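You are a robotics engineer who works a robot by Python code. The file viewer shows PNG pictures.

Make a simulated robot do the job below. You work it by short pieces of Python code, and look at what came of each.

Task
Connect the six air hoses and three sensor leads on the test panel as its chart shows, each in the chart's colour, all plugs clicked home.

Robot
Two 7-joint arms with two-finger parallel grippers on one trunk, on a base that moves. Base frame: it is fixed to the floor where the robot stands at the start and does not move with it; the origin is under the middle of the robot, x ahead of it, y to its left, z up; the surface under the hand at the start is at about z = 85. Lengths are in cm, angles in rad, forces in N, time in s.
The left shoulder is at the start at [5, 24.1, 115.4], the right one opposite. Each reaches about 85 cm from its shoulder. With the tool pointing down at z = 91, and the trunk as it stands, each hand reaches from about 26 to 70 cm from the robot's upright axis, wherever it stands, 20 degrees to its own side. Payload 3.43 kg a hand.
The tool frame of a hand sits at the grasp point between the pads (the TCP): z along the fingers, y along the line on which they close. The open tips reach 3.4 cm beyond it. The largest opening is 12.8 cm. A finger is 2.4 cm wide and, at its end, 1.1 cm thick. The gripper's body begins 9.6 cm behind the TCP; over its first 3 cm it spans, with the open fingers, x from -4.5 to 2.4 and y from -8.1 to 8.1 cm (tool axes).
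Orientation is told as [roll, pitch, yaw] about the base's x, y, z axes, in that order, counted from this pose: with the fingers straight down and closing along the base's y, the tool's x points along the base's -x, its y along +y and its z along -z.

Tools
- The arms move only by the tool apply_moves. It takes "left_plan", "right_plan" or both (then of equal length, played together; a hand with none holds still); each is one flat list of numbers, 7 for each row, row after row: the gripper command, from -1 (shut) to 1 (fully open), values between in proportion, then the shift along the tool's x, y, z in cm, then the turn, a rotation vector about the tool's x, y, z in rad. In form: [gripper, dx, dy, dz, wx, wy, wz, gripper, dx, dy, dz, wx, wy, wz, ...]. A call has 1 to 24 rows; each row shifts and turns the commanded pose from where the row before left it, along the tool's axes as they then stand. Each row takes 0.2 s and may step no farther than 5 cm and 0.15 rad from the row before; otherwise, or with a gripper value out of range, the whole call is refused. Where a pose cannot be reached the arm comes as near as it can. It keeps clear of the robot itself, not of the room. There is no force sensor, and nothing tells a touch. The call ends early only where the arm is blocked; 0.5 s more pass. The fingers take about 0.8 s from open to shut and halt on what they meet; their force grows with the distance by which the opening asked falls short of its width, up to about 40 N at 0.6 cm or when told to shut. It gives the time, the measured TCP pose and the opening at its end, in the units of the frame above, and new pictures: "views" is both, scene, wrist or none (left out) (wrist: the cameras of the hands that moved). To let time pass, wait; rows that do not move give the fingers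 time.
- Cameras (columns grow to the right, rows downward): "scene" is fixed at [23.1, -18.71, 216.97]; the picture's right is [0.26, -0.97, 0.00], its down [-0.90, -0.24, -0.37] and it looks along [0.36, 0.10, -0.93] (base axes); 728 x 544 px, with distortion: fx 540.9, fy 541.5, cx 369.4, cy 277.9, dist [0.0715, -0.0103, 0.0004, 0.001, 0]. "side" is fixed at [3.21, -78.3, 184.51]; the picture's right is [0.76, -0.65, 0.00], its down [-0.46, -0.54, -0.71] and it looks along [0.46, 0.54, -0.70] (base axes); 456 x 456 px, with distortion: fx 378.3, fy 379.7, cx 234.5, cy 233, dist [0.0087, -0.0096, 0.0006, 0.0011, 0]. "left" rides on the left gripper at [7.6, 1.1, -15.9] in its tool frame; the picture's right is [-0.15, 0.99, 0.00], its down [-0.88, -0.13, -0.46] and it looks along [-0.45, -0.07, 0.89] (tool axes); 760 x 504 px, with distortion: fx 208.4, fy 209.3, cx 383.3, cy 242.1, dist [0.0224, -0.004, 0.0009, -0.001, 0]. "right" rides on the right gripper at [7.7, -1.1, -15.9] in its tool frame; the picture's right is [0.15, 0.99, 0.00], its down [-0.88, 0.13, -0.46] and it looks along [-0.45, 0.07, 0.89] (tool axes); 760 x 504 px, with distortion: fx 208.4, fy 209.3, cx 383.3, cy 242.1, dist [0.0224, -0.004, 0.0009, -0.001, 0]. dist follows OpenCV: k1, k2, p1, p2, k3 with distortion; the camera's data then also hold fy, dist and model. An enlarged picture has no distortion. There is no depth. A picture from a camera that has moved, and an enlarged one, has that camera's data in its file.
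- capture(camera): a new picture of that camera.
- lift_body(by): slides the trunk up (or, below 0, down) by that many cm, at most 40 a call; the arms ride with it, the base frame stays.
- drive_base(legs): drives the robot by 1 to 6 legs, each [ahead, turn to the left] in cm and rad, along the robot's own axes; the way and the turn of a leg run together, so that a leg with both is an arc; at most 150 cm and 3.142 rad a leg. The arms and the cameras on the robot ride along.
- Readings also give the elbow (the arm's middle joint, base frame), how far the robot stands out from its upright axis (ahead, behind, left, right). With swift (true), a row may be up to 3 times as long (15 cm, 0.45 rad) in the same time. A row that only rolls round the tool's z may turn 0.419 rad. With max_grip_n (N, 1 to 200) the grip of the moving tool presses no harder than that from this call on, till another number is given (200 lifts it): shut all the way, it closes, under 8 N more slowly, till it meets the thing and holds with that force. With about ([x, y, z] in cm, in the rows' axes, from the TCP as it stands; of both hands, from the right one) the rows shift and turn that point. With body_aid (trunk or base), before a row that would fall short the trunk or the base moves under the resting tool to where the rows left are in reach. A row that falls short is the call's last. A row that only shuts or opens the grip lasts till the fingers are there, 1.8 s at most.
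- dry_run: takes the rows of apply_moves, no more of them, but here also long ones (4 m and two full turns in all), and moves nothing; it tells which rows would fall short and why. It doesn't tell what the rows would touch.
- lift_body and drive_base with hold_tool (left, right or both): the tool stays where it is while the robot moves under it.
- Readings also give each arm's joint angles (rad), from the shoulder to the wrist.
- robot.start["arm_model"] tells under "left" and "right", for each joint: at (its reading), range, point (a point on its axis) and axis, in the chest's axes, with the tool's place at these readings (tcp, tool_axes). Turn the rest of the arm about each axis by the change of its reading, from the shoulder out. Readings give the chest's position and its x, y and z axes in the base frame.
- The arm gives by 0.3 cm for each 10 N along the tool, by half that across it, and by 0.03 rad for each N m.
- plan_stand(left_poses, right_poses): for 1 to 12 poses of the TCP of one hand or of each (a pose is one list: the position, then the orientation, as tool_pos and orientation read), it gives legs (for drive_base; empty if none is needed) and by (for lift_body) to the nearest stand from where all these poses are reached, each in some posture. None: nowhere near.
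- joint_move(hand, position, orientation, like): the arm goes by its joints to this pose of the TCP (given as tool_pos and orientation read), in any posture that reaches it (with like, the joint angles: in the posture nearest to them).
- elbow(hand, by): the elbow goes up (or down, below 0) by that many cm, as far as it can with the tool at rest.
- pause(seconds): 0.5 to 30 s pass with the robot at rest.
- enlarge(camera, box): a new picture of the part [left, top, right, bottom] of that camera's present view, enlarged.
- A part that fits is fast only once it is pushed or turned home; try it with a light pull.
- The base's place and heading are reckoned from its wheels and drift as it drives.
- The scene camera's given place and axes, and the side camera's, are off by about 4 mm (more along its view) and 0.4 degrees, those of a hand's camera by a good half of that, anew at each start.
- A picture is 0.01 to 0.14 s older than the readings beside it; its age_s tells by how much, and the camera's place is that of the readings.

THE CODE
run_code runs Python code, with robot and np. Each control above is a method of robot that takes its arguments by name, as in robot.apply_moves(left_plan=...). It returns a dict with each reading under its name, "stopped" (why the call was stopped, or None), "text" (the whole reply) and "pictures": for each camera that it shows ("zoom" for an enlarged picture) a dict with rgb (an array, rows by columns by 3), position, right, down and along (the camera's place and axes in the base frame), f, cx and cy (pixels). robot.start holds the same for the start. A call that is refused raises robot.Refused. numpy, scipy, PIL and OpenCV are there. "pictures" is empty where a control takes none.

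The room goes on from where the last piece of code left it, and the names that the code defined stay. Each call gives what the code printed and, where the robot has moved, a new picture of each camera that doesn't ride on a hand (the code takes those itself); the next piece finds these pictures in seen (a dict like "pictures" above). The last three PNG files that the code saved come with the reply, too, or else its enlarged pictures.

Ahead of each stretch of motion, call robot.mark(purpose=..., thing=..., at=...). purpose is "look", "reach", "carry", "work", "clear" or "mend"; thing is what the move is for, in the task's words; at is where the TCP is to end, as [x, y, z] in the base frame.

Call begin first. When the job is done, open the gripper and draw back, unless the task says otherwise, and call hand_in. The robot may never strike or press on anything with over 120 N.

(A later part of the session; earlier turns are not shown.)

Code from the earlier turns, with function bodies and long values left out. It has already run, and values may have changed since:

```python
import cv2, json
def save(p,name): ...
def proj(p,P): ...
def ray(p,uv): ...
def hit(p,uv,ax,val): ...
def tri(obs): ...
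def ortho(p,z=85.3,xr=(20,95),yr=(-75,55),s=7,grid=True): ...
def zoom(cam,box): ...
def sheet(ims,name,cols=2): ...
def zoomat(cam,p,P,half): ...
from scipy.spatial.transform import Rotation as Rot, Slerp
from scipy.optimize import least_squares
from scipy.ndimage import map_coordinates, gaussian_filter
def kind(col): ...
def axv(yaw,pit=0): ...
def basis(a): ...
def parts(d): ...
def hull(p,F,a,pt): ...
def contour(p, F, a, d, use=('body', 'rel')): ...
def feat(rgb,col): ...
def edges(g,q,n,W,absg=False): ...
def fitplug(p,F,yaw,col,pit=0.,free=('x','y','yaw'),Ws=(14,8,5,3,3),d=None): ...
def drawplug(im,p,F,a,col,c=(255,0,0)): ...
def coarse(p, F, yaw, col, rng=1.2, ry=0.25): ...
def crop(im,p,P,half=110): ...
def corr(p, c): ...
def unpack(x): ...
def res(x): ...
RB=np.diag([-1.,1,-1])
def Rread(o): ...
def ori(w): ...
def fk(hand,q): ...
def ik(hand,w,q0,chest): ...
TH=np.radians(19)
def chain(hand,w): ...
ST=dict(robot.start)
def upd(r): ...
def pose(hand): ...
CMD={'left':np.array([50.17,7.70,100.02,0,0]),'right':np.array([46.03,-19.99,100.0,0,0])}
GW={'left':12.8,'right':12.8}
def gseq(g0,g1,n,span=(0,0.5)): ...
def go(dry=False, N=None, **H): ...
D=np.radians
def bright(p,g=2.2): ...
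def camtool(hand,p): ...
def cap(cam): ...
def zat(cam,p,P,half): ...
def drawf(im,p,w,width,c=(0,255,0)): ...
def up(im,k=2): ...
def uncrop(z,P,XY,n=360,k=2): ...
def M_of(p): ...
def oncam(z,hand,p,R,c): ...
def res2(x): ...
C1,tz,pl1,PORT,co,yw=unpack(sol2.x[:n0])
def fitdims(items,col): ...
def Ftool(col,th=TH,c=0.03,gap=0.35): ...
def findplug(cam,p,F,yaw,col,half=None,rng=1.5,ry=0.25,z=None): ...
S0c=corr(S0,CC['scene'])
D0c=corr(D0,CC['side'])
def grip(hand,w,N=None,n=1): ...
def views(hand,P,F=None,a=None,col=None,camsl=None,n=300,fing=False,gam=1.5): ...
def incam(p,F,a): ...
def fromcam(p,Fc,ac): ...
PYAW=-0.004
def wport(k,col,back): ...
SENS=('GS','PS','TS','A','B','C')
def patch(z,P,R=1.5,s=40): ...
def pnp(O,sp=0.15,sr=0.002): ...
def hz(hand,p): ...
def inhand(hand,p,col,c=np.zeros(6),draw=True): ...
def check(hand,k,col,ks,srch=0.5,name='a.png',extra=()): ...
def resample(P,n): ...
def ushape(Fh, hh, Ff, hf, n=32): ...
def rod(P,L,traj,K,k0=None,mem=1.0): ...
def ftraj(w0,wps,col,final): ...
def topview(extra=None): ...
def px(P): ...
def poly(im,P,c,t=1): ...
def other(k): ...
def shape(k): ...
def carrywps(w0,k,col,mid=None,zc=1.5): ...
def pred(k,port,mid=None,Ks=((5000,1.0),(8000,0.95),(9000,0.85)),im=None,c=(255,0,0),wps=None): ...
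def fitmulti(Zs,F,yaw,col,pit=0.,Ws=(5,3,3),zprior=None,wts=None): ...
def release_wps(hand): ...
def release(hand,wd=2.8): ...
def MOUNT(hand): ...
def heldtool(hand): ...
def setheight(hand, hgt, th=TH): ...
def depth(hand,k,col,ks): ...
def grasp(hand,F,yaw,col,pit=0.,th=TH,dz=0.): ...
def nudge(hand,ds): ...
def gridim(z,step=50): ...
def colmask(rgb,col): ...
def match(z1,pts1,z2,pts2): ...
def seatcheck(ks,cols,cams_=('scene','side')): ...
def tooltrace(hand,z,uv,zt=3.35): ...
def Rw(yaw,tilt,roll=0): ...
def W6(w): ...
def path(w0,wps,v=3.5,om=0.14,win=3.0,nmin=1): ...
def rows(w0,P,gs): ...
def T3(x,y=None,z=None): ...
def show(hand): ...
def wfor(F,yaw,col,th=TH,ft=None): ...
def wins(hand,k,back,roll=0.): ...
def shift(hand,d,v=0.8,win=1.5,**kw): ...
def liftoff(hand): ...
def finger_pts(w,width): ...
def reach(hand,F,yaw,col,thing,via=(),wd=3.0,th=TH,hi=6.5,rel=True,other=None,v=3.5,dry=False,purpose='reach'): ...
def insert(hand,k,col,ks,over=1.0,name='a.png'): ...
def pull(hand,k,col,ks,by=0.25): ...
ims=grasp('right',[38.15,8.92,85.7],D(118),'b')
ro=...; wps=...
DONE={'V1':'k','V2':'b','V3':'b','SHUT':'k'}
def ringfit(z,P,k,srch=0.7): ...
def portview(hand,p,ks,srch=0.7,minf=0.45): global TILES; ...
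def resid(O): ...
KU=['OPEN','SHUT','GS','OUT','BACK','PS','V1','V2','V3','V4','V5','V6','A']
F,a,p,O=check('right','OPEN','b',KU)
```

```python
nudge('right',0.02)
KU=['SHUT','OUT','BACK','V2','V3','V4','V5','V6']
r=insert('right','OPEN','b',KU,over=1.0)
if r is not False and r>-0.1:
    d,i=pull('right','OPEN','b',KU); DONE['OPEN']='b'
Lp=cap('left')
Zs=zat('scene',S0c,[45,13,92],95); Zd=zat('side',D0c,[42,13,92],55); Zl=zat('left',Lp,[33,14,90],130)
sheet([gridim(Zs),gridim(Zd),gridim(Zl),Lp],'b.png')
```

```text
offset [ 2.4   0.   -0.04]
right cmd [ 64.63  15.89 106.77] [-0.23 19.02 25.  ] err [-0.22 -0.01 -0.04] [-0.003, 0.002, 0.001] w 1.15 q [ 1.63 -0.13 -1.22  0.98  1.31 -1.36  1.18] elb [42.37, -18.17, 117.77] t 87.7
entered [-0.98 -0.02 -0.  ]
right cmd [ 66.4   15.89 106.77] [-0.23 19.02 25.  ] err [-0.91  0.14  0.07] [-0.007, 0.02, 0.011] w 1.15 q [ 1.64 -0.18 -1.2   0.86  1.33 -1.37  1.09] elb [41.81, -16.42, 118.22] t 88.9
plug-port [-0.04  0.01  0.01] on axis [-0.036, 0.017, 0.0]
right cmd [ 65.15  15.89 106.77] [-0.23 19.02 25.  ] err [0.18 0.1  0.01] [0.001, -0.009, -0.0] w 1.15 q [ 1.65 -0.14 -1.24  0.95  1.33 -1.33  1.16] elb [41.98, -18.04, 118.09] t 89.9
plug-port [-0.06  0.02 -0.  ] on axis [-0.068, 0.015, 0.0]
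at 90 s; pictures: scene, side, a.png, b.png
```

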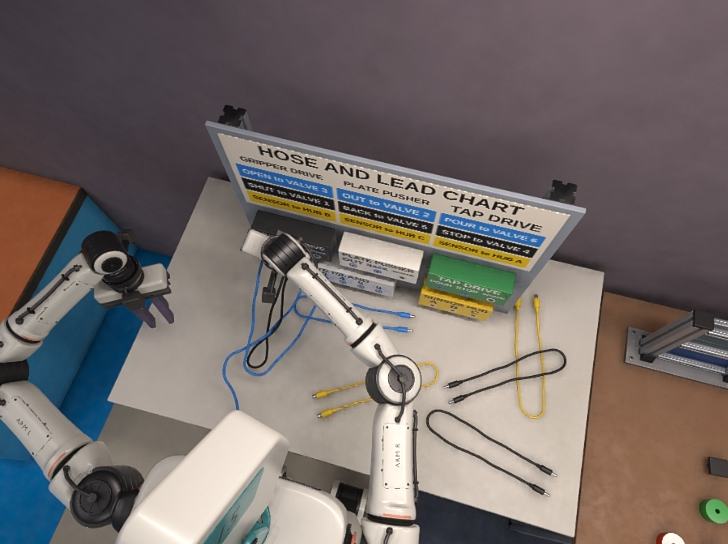

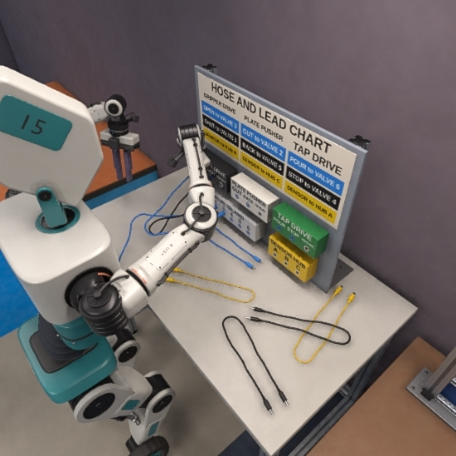

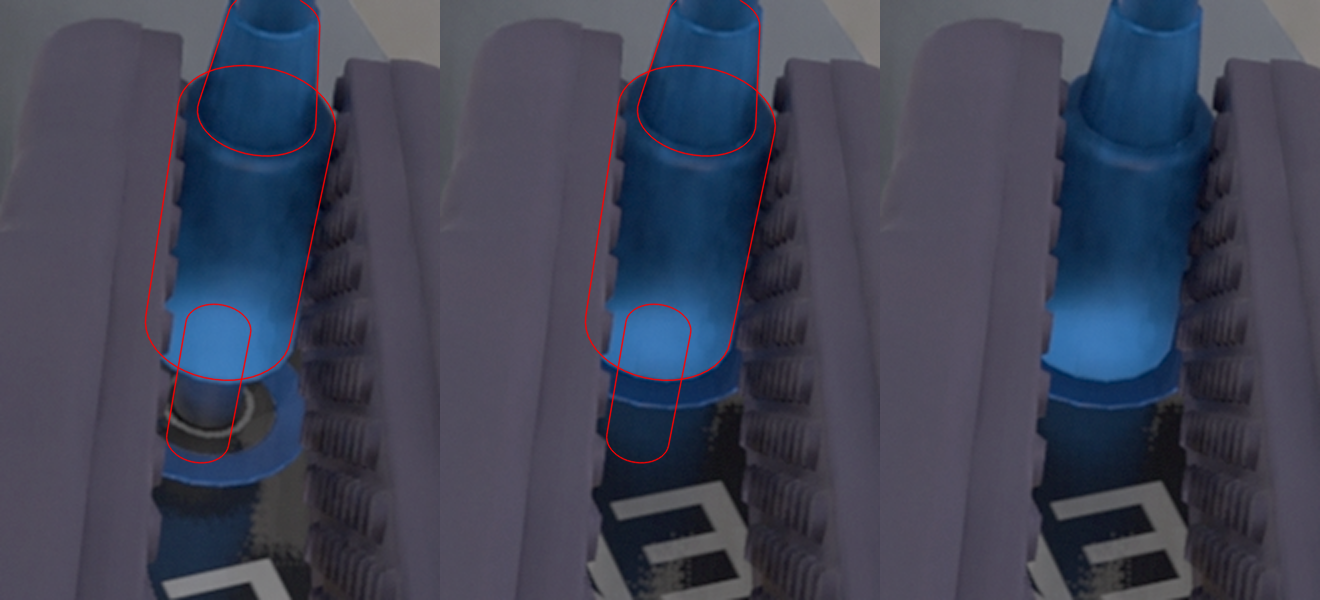

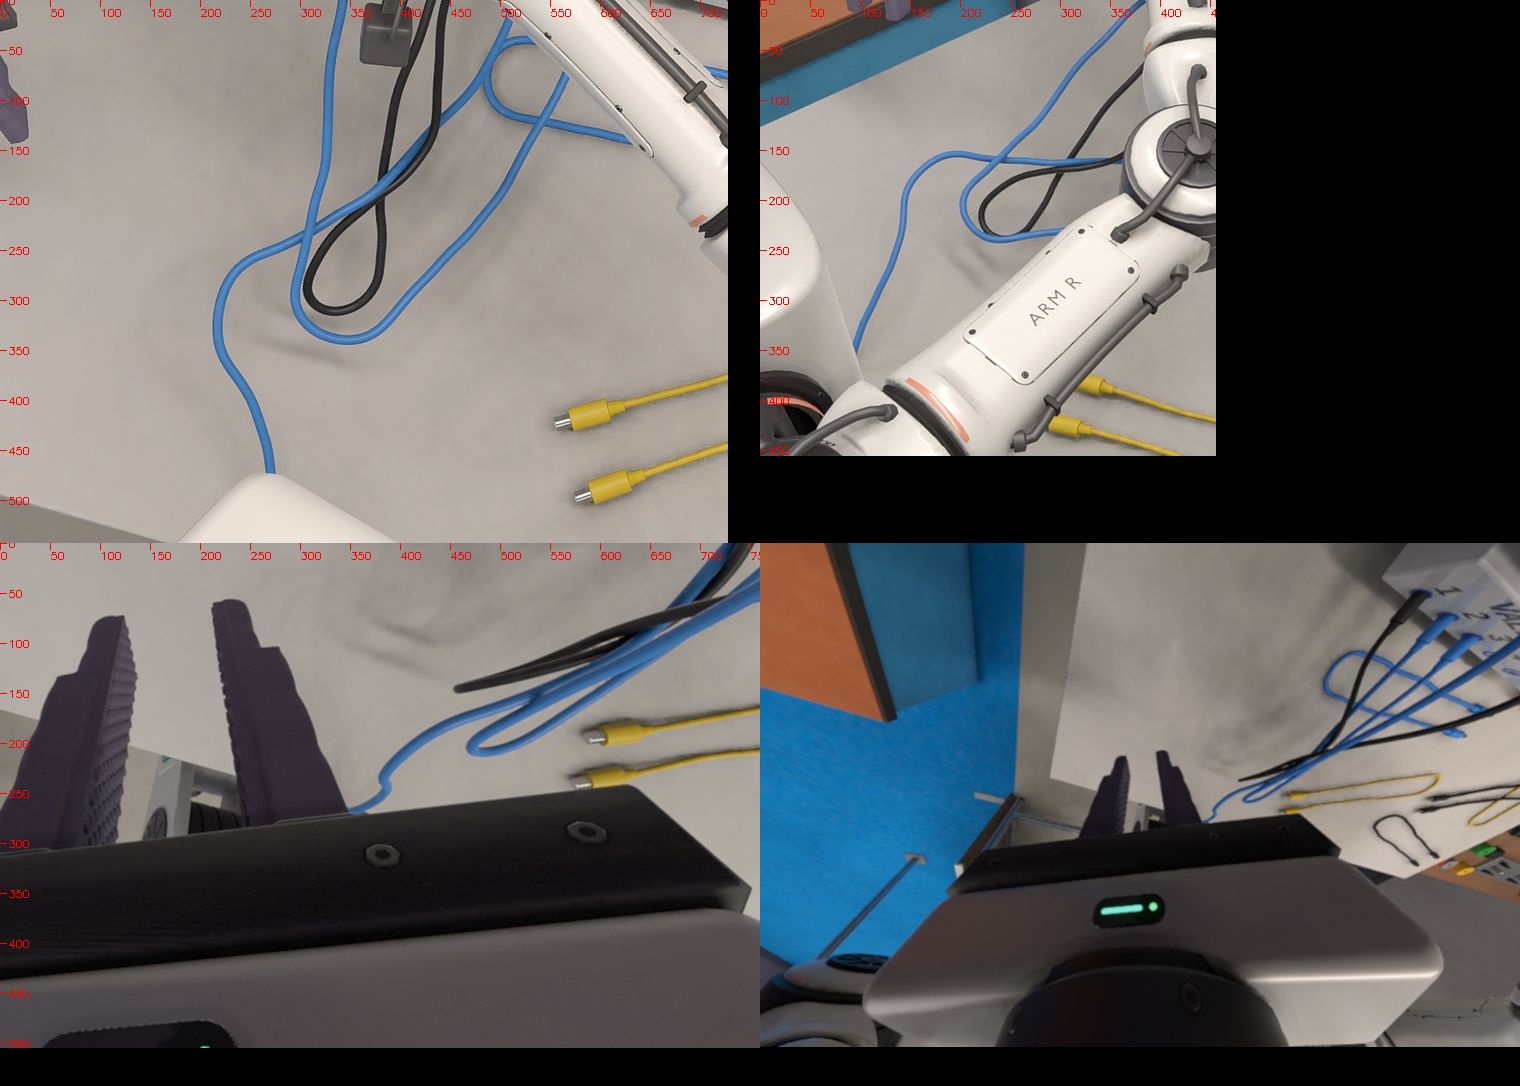

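```python
bs=[(420,150),(370,196),(320,228),(270,250),(240,266),(221,295),(217,330),(232,368),(255,410),(266,445),(270,470)]
bd=[(360,160),(310,160),(260,159),(200,153),(170,161),(148,185),(143,225),(135,262),(115,305),(95,350)]
B3=match(Zs,bs,Zd,bd); print(B3)
cs=[(330,100),(322,180),(303,245),(295,295),(310,328),(345,340),(385,322),(440,260),(500,190)]; cd=[(350,35),(300,90),(260,142),(225,170),(205,200),(215,228),(245,238),(300,232),(330,228)]
print(match(Zs,cs,Zd,cd))
print('pole',hit(Lp,(155,316),2,0))
```

```text
[[52.59 11.51 94.7   0.55]
 [48.89 13.29 95.5   0.31]
 [46.17 15.39 95.95  0.4 ]
 [44.13 17.77 96.05  0.3 ]
 [42.82 19.24 95.75  0.65]
 [40.91 19.74 95.65  0.47]
 [38.96 19.36 95.25  0.08]
 [37.22 18.04 94.2   0.08]
 [35.52 16.61 91.65  0.15]
 [33.87 15.64 90.3   0.1 ]
 [32.63 15.17 89.3   0.31]]
[[ 52.85  16.3   99.9    0.27]
 [ 52.82  21.38  78.4    0.4 ]
 [ 45.01  16.13  95.55   0.11]
 [ 42.24  15.89  94.4    0.09]
 [ 40.79  14.71  93.15   2.81]
 [ 39.87  11.09  98.5    0.09]
 [ 40.75   8.21 102.8    0.14]
 [ 44.01   5.44 107.05   0.08]
 [ 47.38   2.52 111.95  13.17]]
pole [-174.83  163.25    0.  ]
at 90 s; pictures: none, as the robot has not moved
```

```python
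G=np.array([33.3,15.4,89.85])
def wpt(G,yaw,tilt,zt=2.2,roll=0): R=Rw(D(yaw),D(tilt),D(roll)); return np.r_[np.array(G)-R@[0,0,zt],D(yaw),D(tilt),D(roll)]
wG=wpt(G,-160,-4)
RW=np.array([50,-24,102,D(-25),TH,0])
H=dict(right=dict(wps=[(CMD['right']+T3(-1.8,-0.8,3.2),2.2),[57,6,113,0,TH,D(12)],[52,-12,108,D(-12),TH,0],RW],om=0.148,win=2.5),
       left=dict(wps=[[36,22,102,D(-158),D(2),0],(wG+T3(0,0,5),2)],win=2.5,late=True))
go(dry=True,**H)
swing=[wpt([35,13,96],-125,18),wpt([39,6,98],-65,22),wpt([42,2.5,94],-32,22),wpt([42.5,2,89.5],-30,22)]
H2=dict(right=dict(wps=H['right']['wps']),left=dict(wps=[[36,22,102,D(-158),D(2),0],wG]+swing,v=2.0))
go(dry=True,**H2)
```

```text
rows 17 every row is in reach
rows 37 every row is in reach
at 90 s; pictures: scene, side
```

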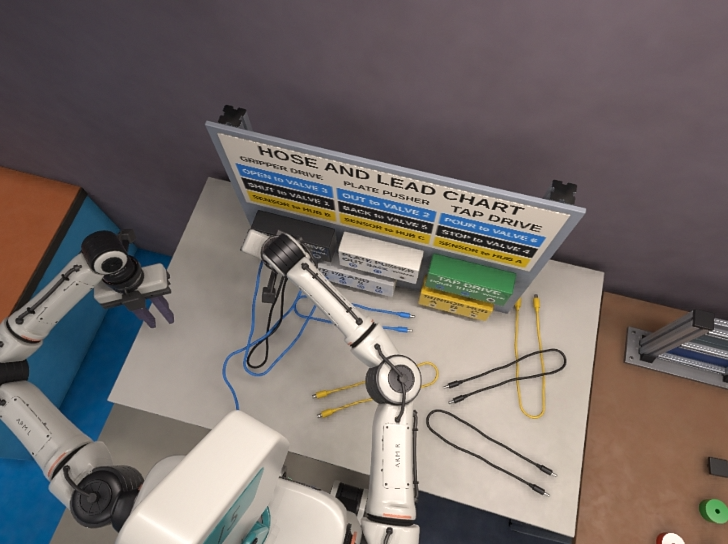

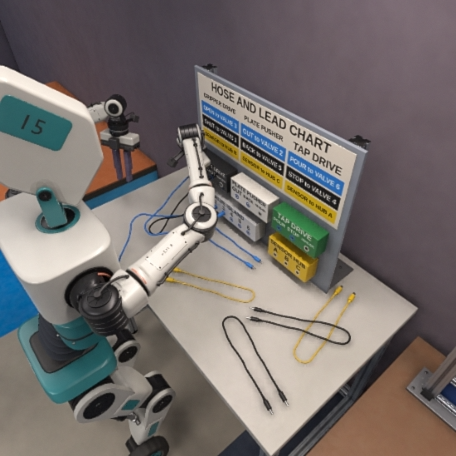

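```python
release('right',2.8)
robot.mark(purpose='mend',thing='blue hose hanging over the table edge',at=wG[:3].tolist())
go(**H)
Lp=cap('left'); Zl=zat('left',Lp,G,90); im=gridim(Zl); poly_=proj(Zl,B3[4:,:3]); cv2.polylines(im,[poly_.astype(np.int32)],False,(255,0,0),1); cv2.circle(im,tuple(proj(Zl,G).astype(int)),4,(0,255,0),1)
Zd=zat('side',D0c,G,45); im2=gridim(Zd); cv2.polylines(im2,[proj(Zd,B3[4:,:3]).astype(np.int32)],False,(255,0,0),1)
sheet([im,im2],'a.png')
```

```text
right cmd [ 65.15  15.89 106.77] [-0.23 19.02 25.  ] err [-0.08  0.18  0.01] [-0.0, -0.001, 0.001] w 2.85 q [ 1.65 -0.14 -1.24  0.94  1.34 -1.34  1.16] elb [41.99, -17.88, 118.41] t 90.6
right cmd [ 50. -24. 102.] [-25.  19.   0.] err [ 0.08 -0.03  0.07] [0.003, -0.004, 0.006] w 2.85 q [ 1.8   0.95 -1.51  2.15  1.49 -1.72  1.61] elb [31.24, -48.07, 119.77] t 94.6
left cmd [33.16 15.35 97.04] [-160.   -4.    0.] err [ 0.15 -0.1   0.11] [0.006, 0.006, 0.004] w 2.8 q [ 1.64  0.77 -1.38  2.5   1.74 -1.71 -1.04] elb [35.46, 44.57, 117.39] t 94.6
at 95 s; pictures: scene, side, a.png
```

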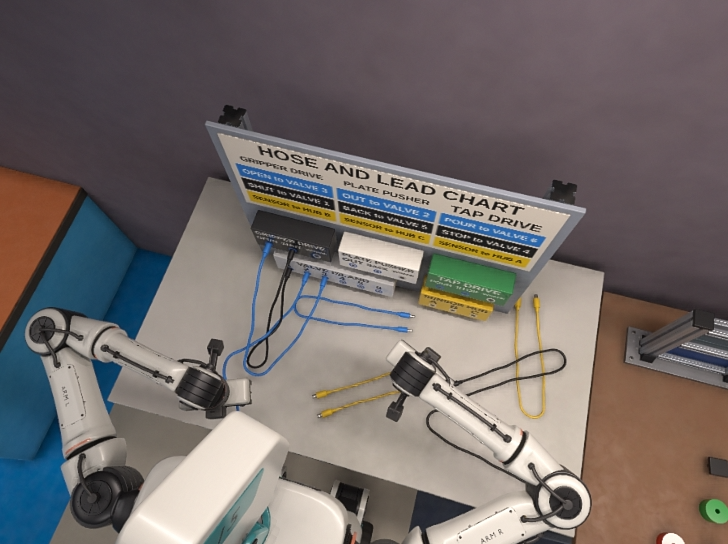

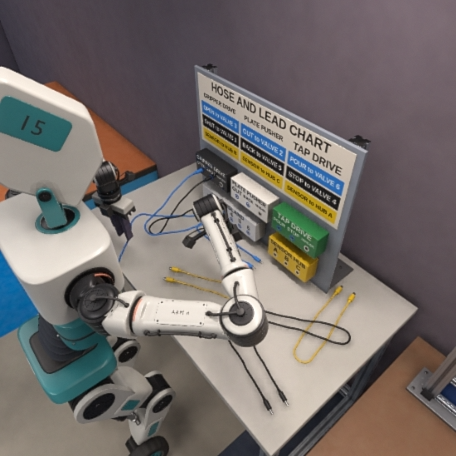

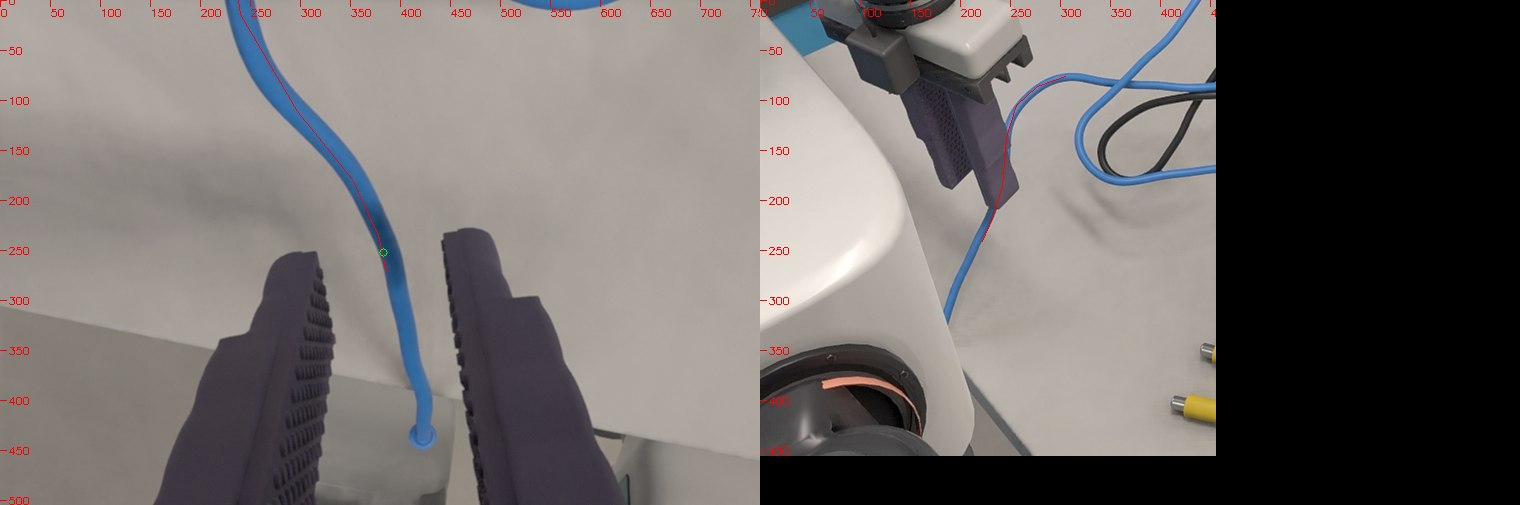

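```python
go(left=dict(wps=[wG+T3(0,-0.1,0)],v=1.8,win=2))
grip('left',0,N=20)
if 0.25<ST['left_width']<0.8:
    robot.mark(purpose='mend',thing='blue hose end back onto the table',at=swing[-1][:3].tolist())
    go(left=dict(wps=swing[:3],v=2.2,om=0.125,win=2.5))
Lp=cap('left'); Zs=zat('scene',S0c,[48,-3,90],70); Zd=zat('side',D0c,[48,-3,90],50); Rp=cap('right')
sheet([gridim(Zs),gridim(Zd),Lp,Rp],'a.png')
```

```text
left cmd [33.16 15.25 92.04] [-160.   -4.    0.] err [0.15 0.01 5.11] [0.006, 0.006, 0.004] w 2.8 q [ 1.64  0.77 -1.38  2.5   1.74 -1.71 -1.04] elb [35.46, 44.57, 117.39] t 95.1
left cmd [33.16 15.25 92.04] [-160.   -4.    0.] err [0.15 0.01 5.11] [0.006, 0.006, 0.004] w 0.03 q [ 1.64  0.77 -1.38  2.5   1.74 -1.71 -1.04] elb [35.46, 44.57, 117.39] t 96.7
at 97 s; pictures: scene, side, a.png
```

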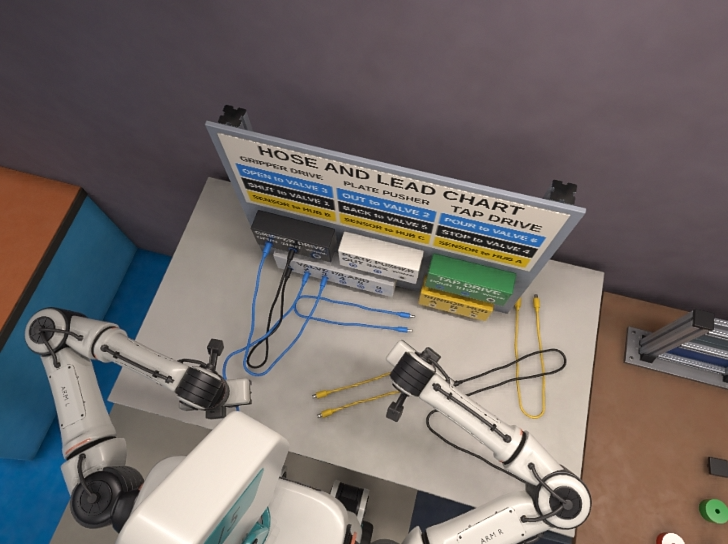

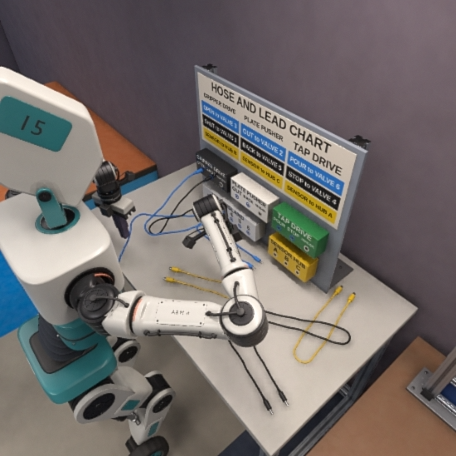

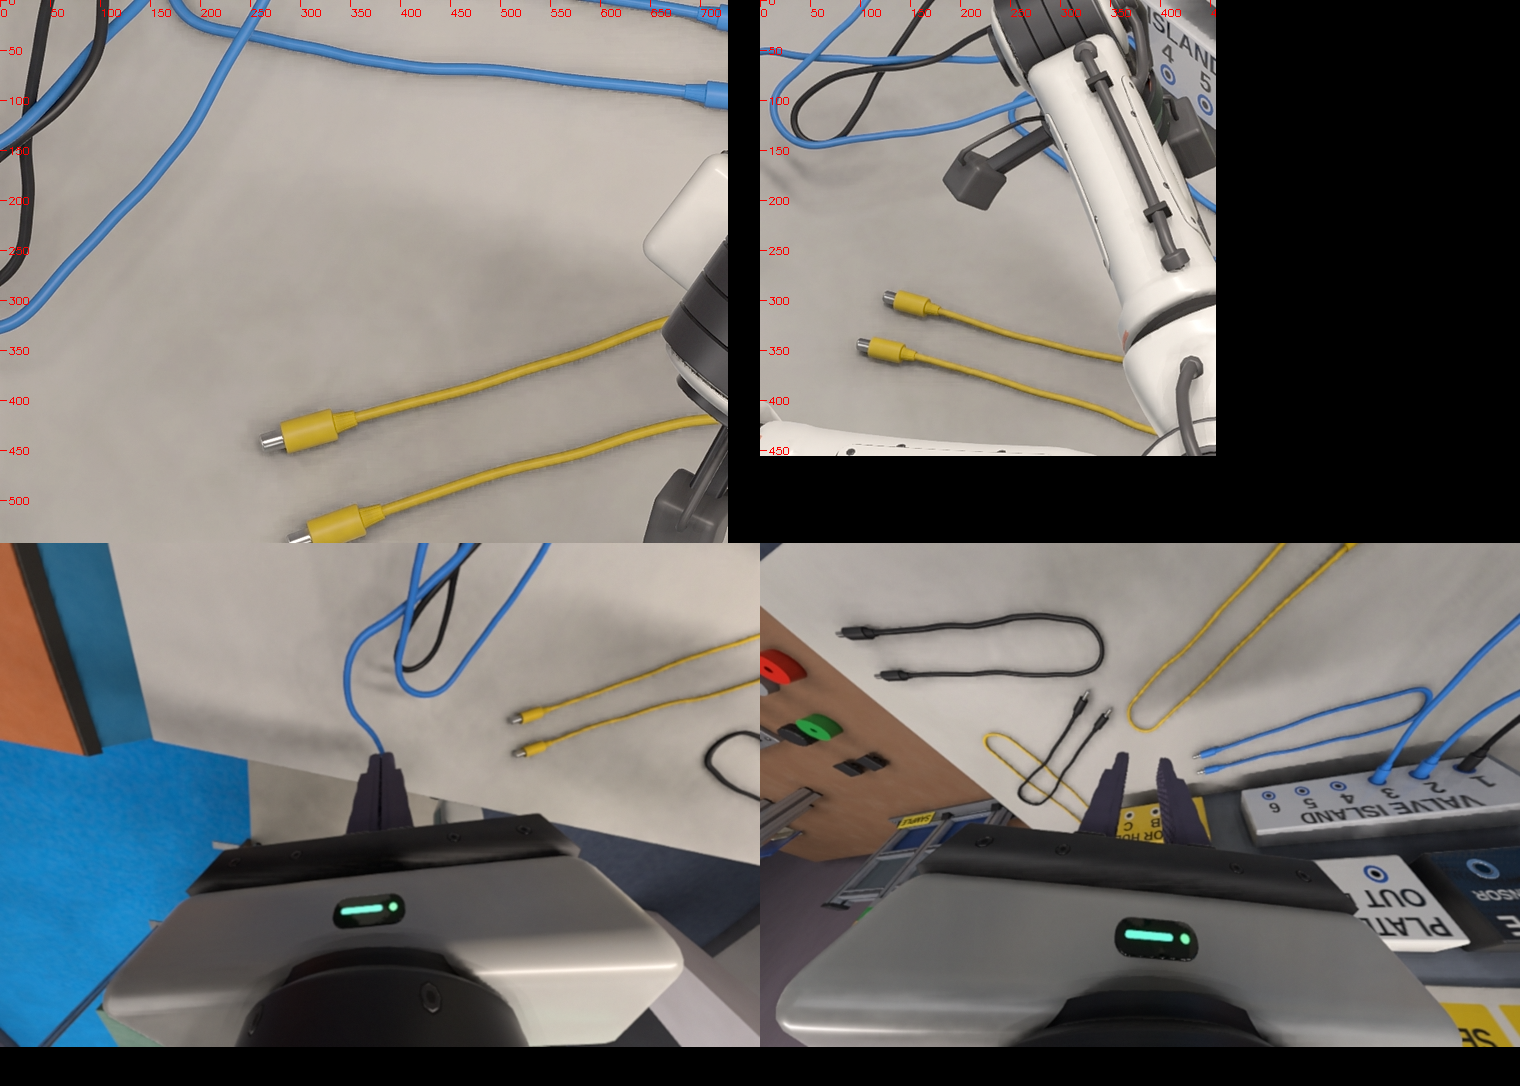

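```python
_apply=robot.apply_moves
def go(dry=False,N=None,**H):
    PP={h:path(CMD[h],s['wps'],s.get('v',3.5),s.get('om',0.14),s.get('win',3.0)) for h,s in H.items()}
    n=max(len(P) for P in PP.values()); RW_={}; GS={}
    for h,s in H.items():
        P=PP[h]; gs=gseq(GW[h],s.get('g'),len(P),s.get('span',(0,0.5)))
        if len(P)<n:
            k=n-len(P)
            if s.get('late'): P=np.vstack([np.tile(CMD[h],(k,1)),P]); gs=np.r_[np.full(k,GW[h]),gs]
            else: P=np.vstack([P,np.tile(P[-1],(k,1))]); gs=np.r_[gs,np.full(k,gs[-1])]
        PP[h]=P; GS[h]=gs; RW_[h]=rows(CMD[h],P,gs)
    if dry:
        sel=np.unique(np.round(np.linspace(0,n-1,min(n,24))).astype(int))
        r=robot.dry_run(**{h+'_plan':rows(CMD[h],PP[h][sel],GS[h][sel]) for h in H}); print('rows',n,r['text']); return PP
    cuts=[0,n] if n<=24 else [0,n//2,n] if n<=48 else [0,n//3,2*n//3,n]
    for a,b in zip(cuts[:-1],cuts[1:]):
        kw={h+'_plan':RW_[h][7*a:7*b] for h in H}
        if N is not None: kw['max_grip_n']=N
        r=upd(robot.apply_moves(**kw)); bad=bool(r['stopped']) or 'short' in r['text']
        for h in H:
            CMD[h]=PP[h][b-1].copy(); GW[h]=float(GS[h][b-1])
            if np.linalg.norm(pose(h)[0]-CMD[h][:3])>1.7: bad=True
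        if bad:
            for h in H: show(h)
            print(r['text']); raise RuntimeError('move fell short: '+str(r['stopped']))
    for h in H: show(h)
    return r
def resync(hand):
    p,R=pose(hand); e=Rot.from_matrix(R@RB).as_euler('ZXY'); yaw=e[0]+2*np.pi*np.round((CMD[hand][3]-e[0])/(2*np.pi)); CMD[hand]=np.r_[p,yaw,-e[2],e[1]]
CMD['left']=wG+T3(0,0,5)
wG=wpt(G+[0,-0.1,0],-160,6)
swing=[wpt([35.5,13,96],-125,22),wpt([40,6,99],-65,28),wpt([43.5,2,95],-32,28),wpt([44,1.5,90],-30,28)]
go(dry=True,left=dict(wps=[wG+T3(0,0,3.5),wG],v=1.5,g=2.8))
go(dry=True,left=dict(wps=[wG+T3(0,0,3.5),wG]+swing,v=2.2,g=2.8))
q=np.array(ST['left_joint angles']); ch=np.array(ST['chest position'])
for w in [wG]+swing: q,e,pts=ik('left',w,q,ch); print(q,round(e,2))
```

```text
rows 7 every row is in reach
rows 25 every row is in reach
[ 1.47  0.85 -1.45  2.42  1.66 -1.61 -1.22] 0.0
[ 1.45  0.96 -1.25  2.26  1.95 -1.54 -0.87] 0.0
[ 1.45  0.83 -1.16  2.43  1.55 -1.4   0.46] 0.0
[ 1.48  0.5  -1.38  2.37  1.15 -1.59  1.26] 0.0
[ 1.49  0.49 -1.6   2.34  1.   -1.46  1.36] 0.0
at 97 s; pictures: scene, side
```

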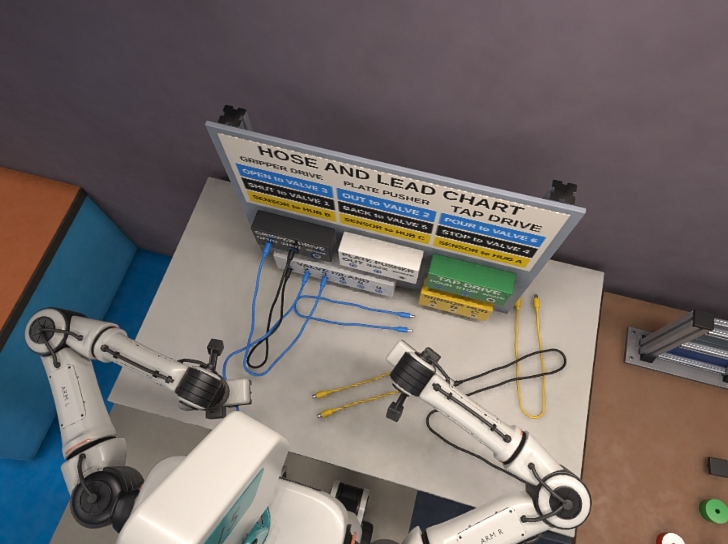

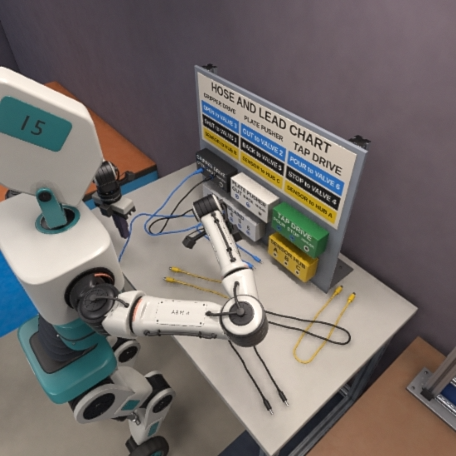

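```python
robot.mark(purpose='mend',thing='blue hose hanging over the table edge',at=wG[:3].tolist())
go(left=dict(wps=[(wG+T3(0,0,3.8),0.5),wG],v=1.5,g=2.8,span=(0,0.1),om=0.07,win=2))
grip('left',0,N=20)
if 0.25<ST['left_width']<0.8:
    robot.mark(purpose='mend',thing='blue hose end back onto the table',at=swing[-1][:3].tolist())
    go(left=dict(wps=swing[:3],v=2.2,om=0.125,win=2.5))
Lp=cap('left'); Zs=zat('scene',S0c,[50,-3,90],70); Zd=zat('side',D0c,[50,-3,90],50); Rp=cap('right')
sheet([gridim(Zs),gridim(Zd),Lp,Rp],'a.png')
```

```text
left cmd [33.52 15.38 92.04] [-160.    6.    0.] err [0.15 0.01 0.05] [0.001, 0.003, 0.002] w 2.85 q [ 1.46  0.85 -1.47  2.41  1.64 -1.6  -1.23] elb [33.29, 46.26, 113.53] t 98.6
left cmd [33.52 15.38 92.04] [-160.    6.    0.] err [0.14 0.02 0.05] [0.0, 0.002, 0.002] w 0.55 q [ 1.46  0.85 -1.47  2.42  1.64 -1.6  -1.23] elb [33.5, 46.49, 113.7] t 100.6
left cmd [42.62  2.55 96.94] [-32.  28.   0.] err [ 0.12 -0.06 -0.06] [0.001, 0.003, -0.004] w 0.55 q [ 1.63  0.52 -1.53  2.36  1.19 -1.45  1.31] elb [39.8, 37.66, 117.48] t 105.3
at 105 s; pictures: scene, side, a.png
```

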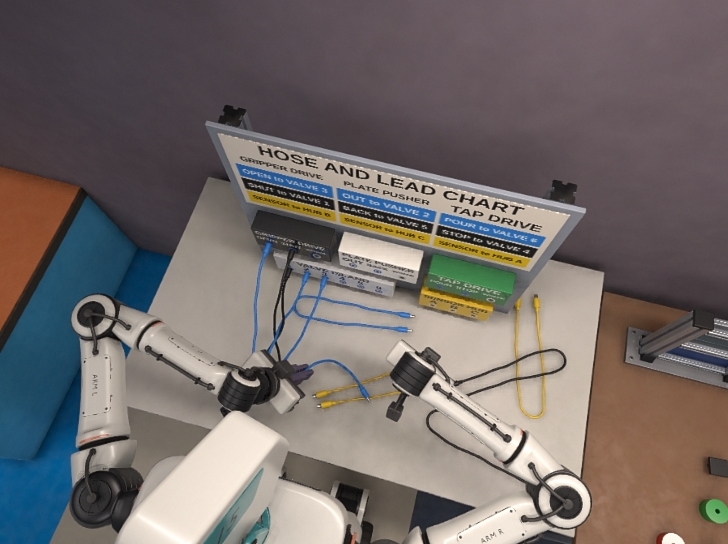

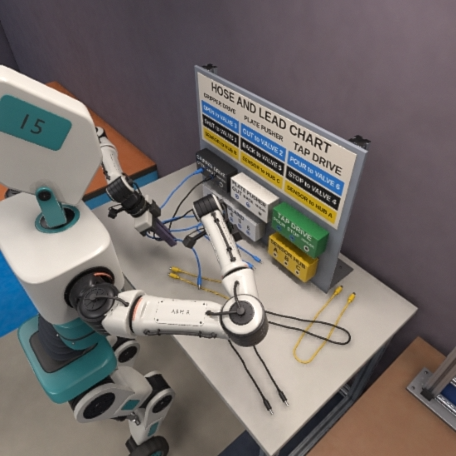

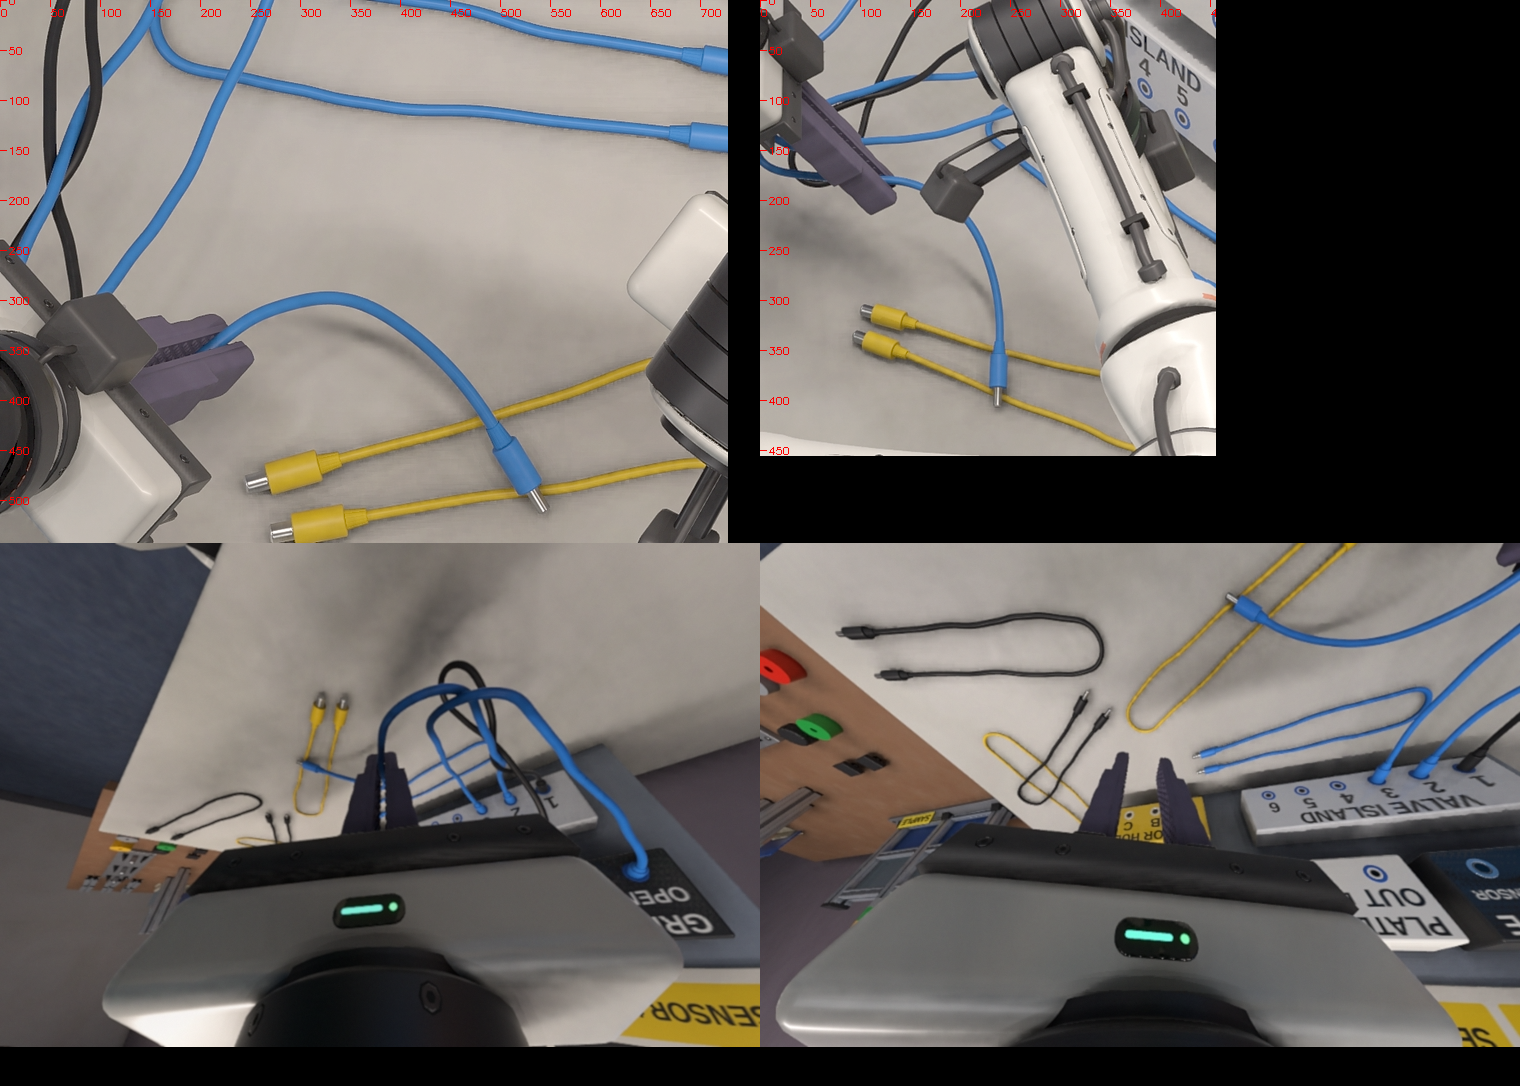

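```python
print('tip',tri([(Zs,(545,510)),(Zd,(237,405))]),'relief',tri([(Zs,(494,423)),(Zd,(239,341))]))
w1=wpt([44,1,101],-32,38)
go(dry=True,left=dict(wps=[w1,wpt([44,1,89.5],-32,38)],v=1.5))
go(left=dict(wps=[w1],v=1.5,om=0.06,win=2))
Zs=zat('scene',S0c,[50,-3,90],70); Zd=zat('side',D0c,[50,-3,90],50); Rp=cap('right'); Zr=zat('right',Rp,[53,-6,92],120)
sheet([gridim(Zs),gridim(Zd),gridim(Zr),Rp],'a.png')
```

```text
tip (array([ 42.59, -13.56,  85.57]), [array([ 0.1, -0.1]), array([-0.1,  0. ])]) relief (array([ 45.41, -10.35,  87.57]), [array([-0.9,  1.2]), array([ 0.9, -0.3])])
rows 15 every row is in reach
left cmd [ 42.85   1.72 102.73] [-32.  38.   0.] err [ 0.11 -0.02 -0.02] [-0.0, 0.001, 0.002] w 0.55 q [ 1.74  0.53 -1.44  2.44  1.18 -1.47  1.39] elb [38.8, 38.46, 119.8] t 107.0
at 107 s; pictures: scene, side, a.png
```

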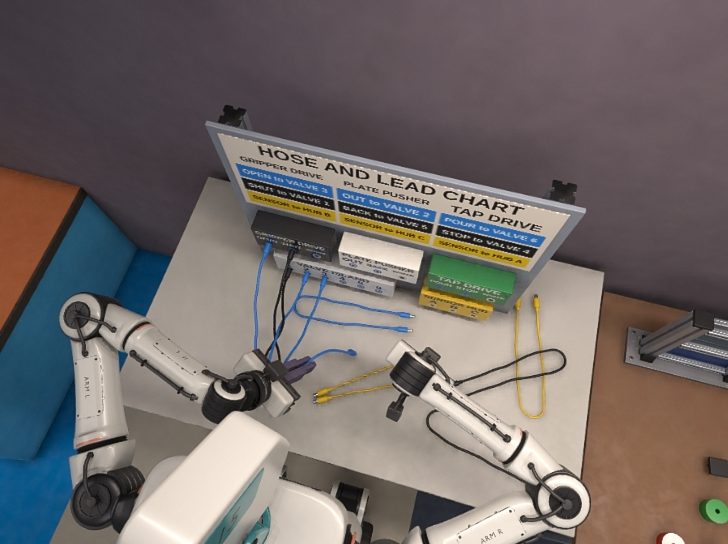

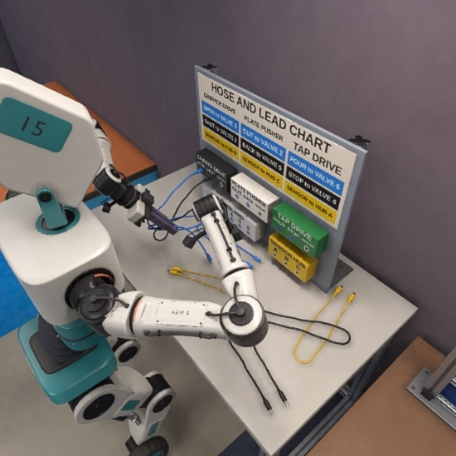

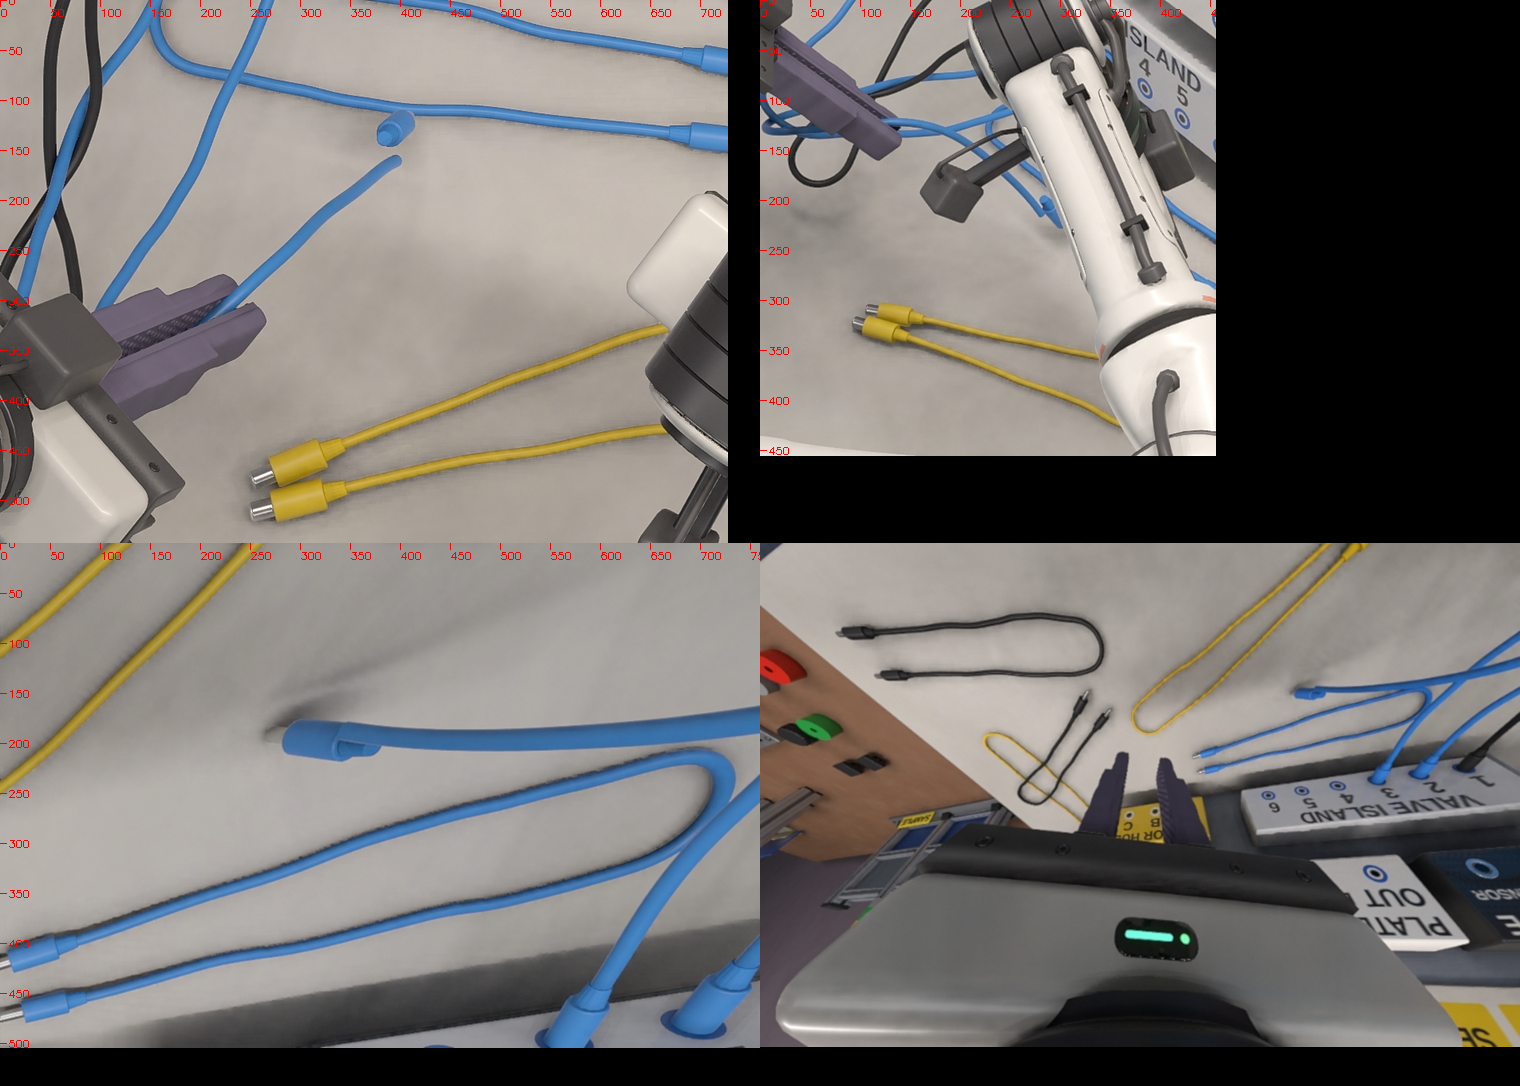

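```python
upd(robot.pause(seconds=1.5))
Zs=zat('scene',S0c,[50,-3,90],70); Zd=zat('side',D0c,[50,-3,90],50); Rp=cap('right'); Zr=zat('right',Rp,[53,-6,92],120); Lp=cap('left')
sheet([gridim(Zs),gridim(Zd),gridim(Zr),Lp],'a.png')
```

```text
at 111 s; pictures: scene, side, a.png
```

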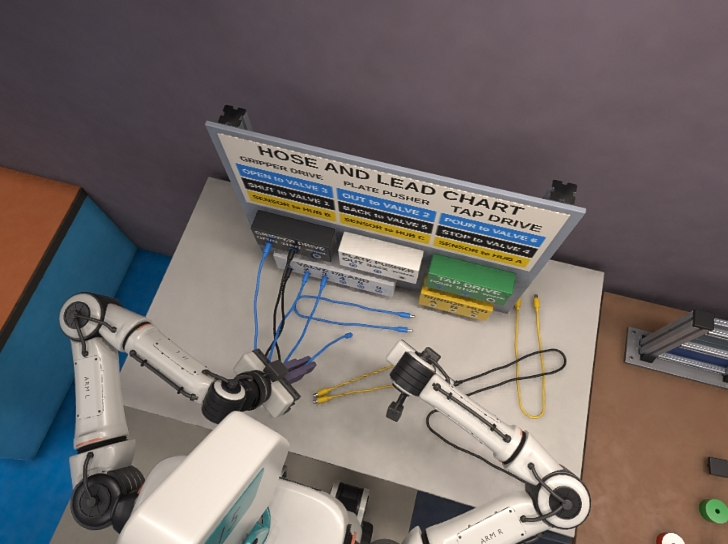

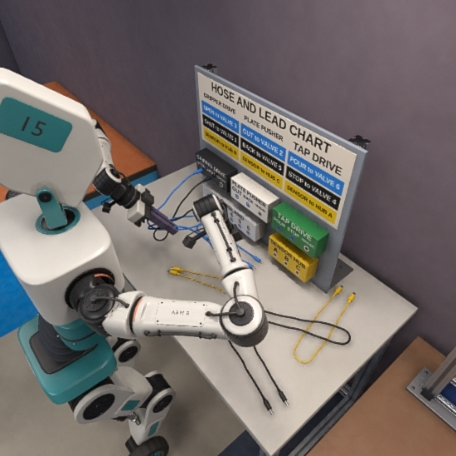

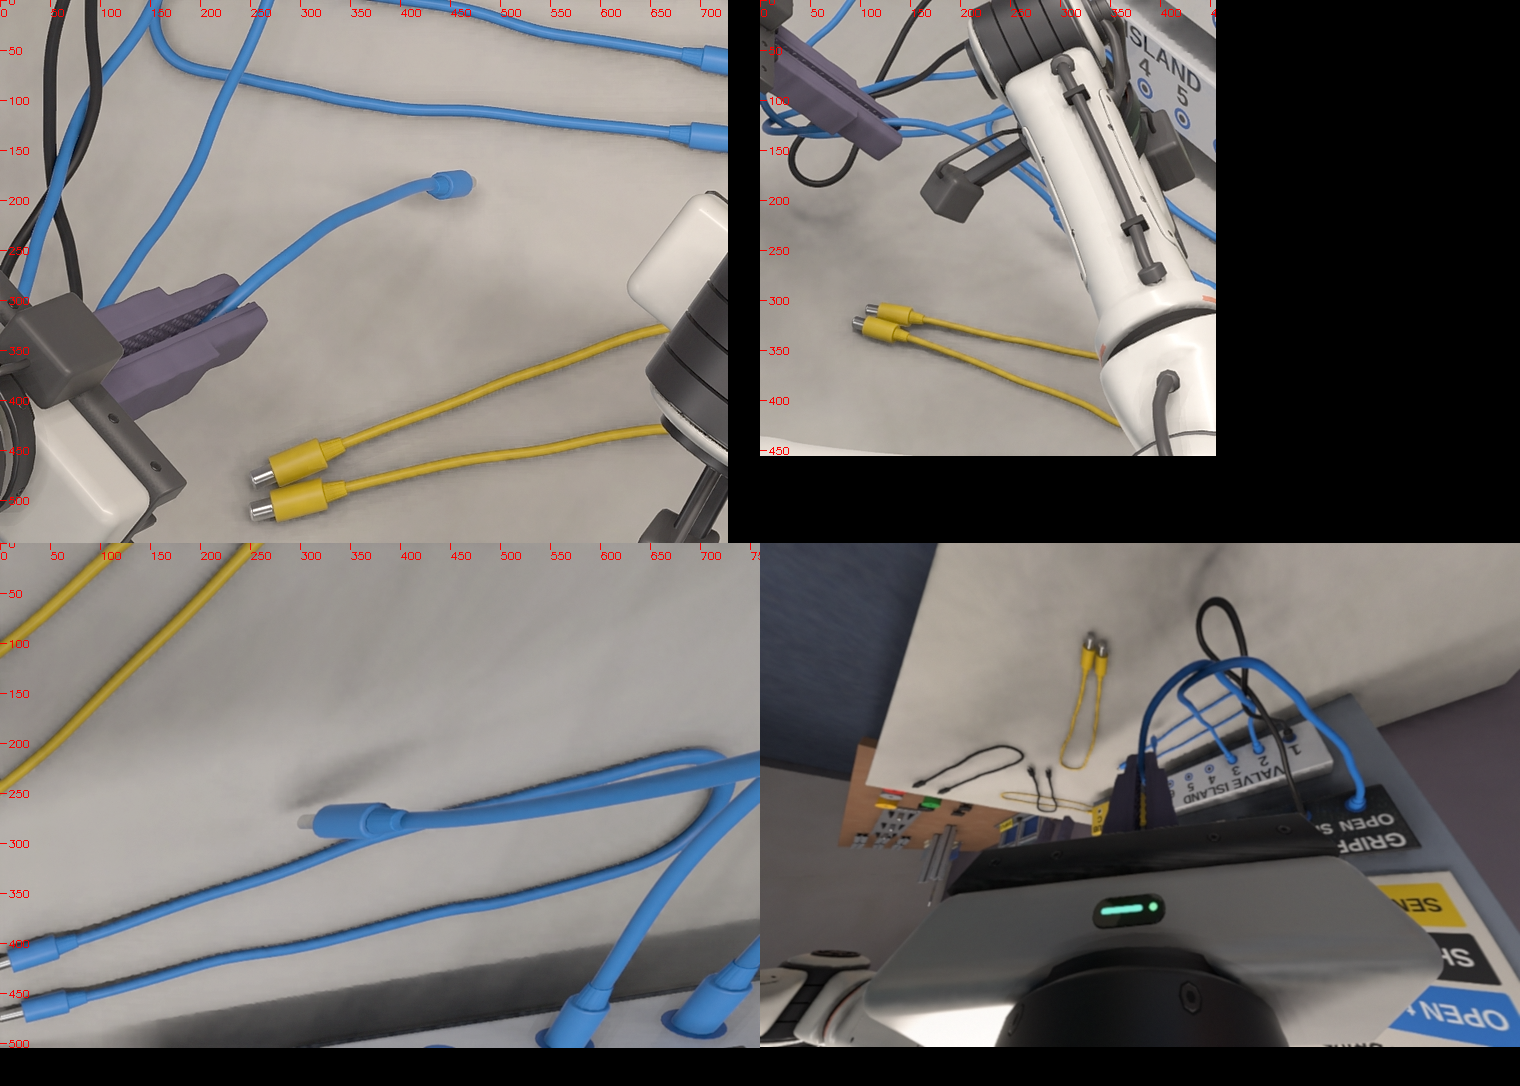

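```python
w2=wpt([44,1,96.5],-32,36); w3=wpt([41,2.5,89],-32,24)
go(dry=True,left=dict(wps=[w2,w3],v=1.6))
robot.mark(purpose='mend',thing='lay the blue hose end on the table',at=w3[:3].tolist())
go(left=dict(wps=[w2,w3],v=1.6,win=2))
Zs=zat('scene',S0c,[50,-3,88],70); Zd=zat('side',D0c,[50,-3,88],50); Rp=cap('right'); Zr=zat('right',Rp,[53,-6,87],120); Lp=cap('left')
sheet([gridim(Zs),gridim(Zd),gridim(Zr),Lp],'a.png')
```

```text
rows 11 every row is in reach
left cmd [40.24  2.97 91.01] [-32.  24.   0.] err [ 0.05 -0.07  0.14] [-0.0, 0.001, -0.003] w 0.55 q [ 1.54  0.49 -1.65  2.39  1.07 -1.44  1.38] elb [40.2, 36.93, 114.13] t 115.3
at 116 s; pictures: scene, side, a.png
```

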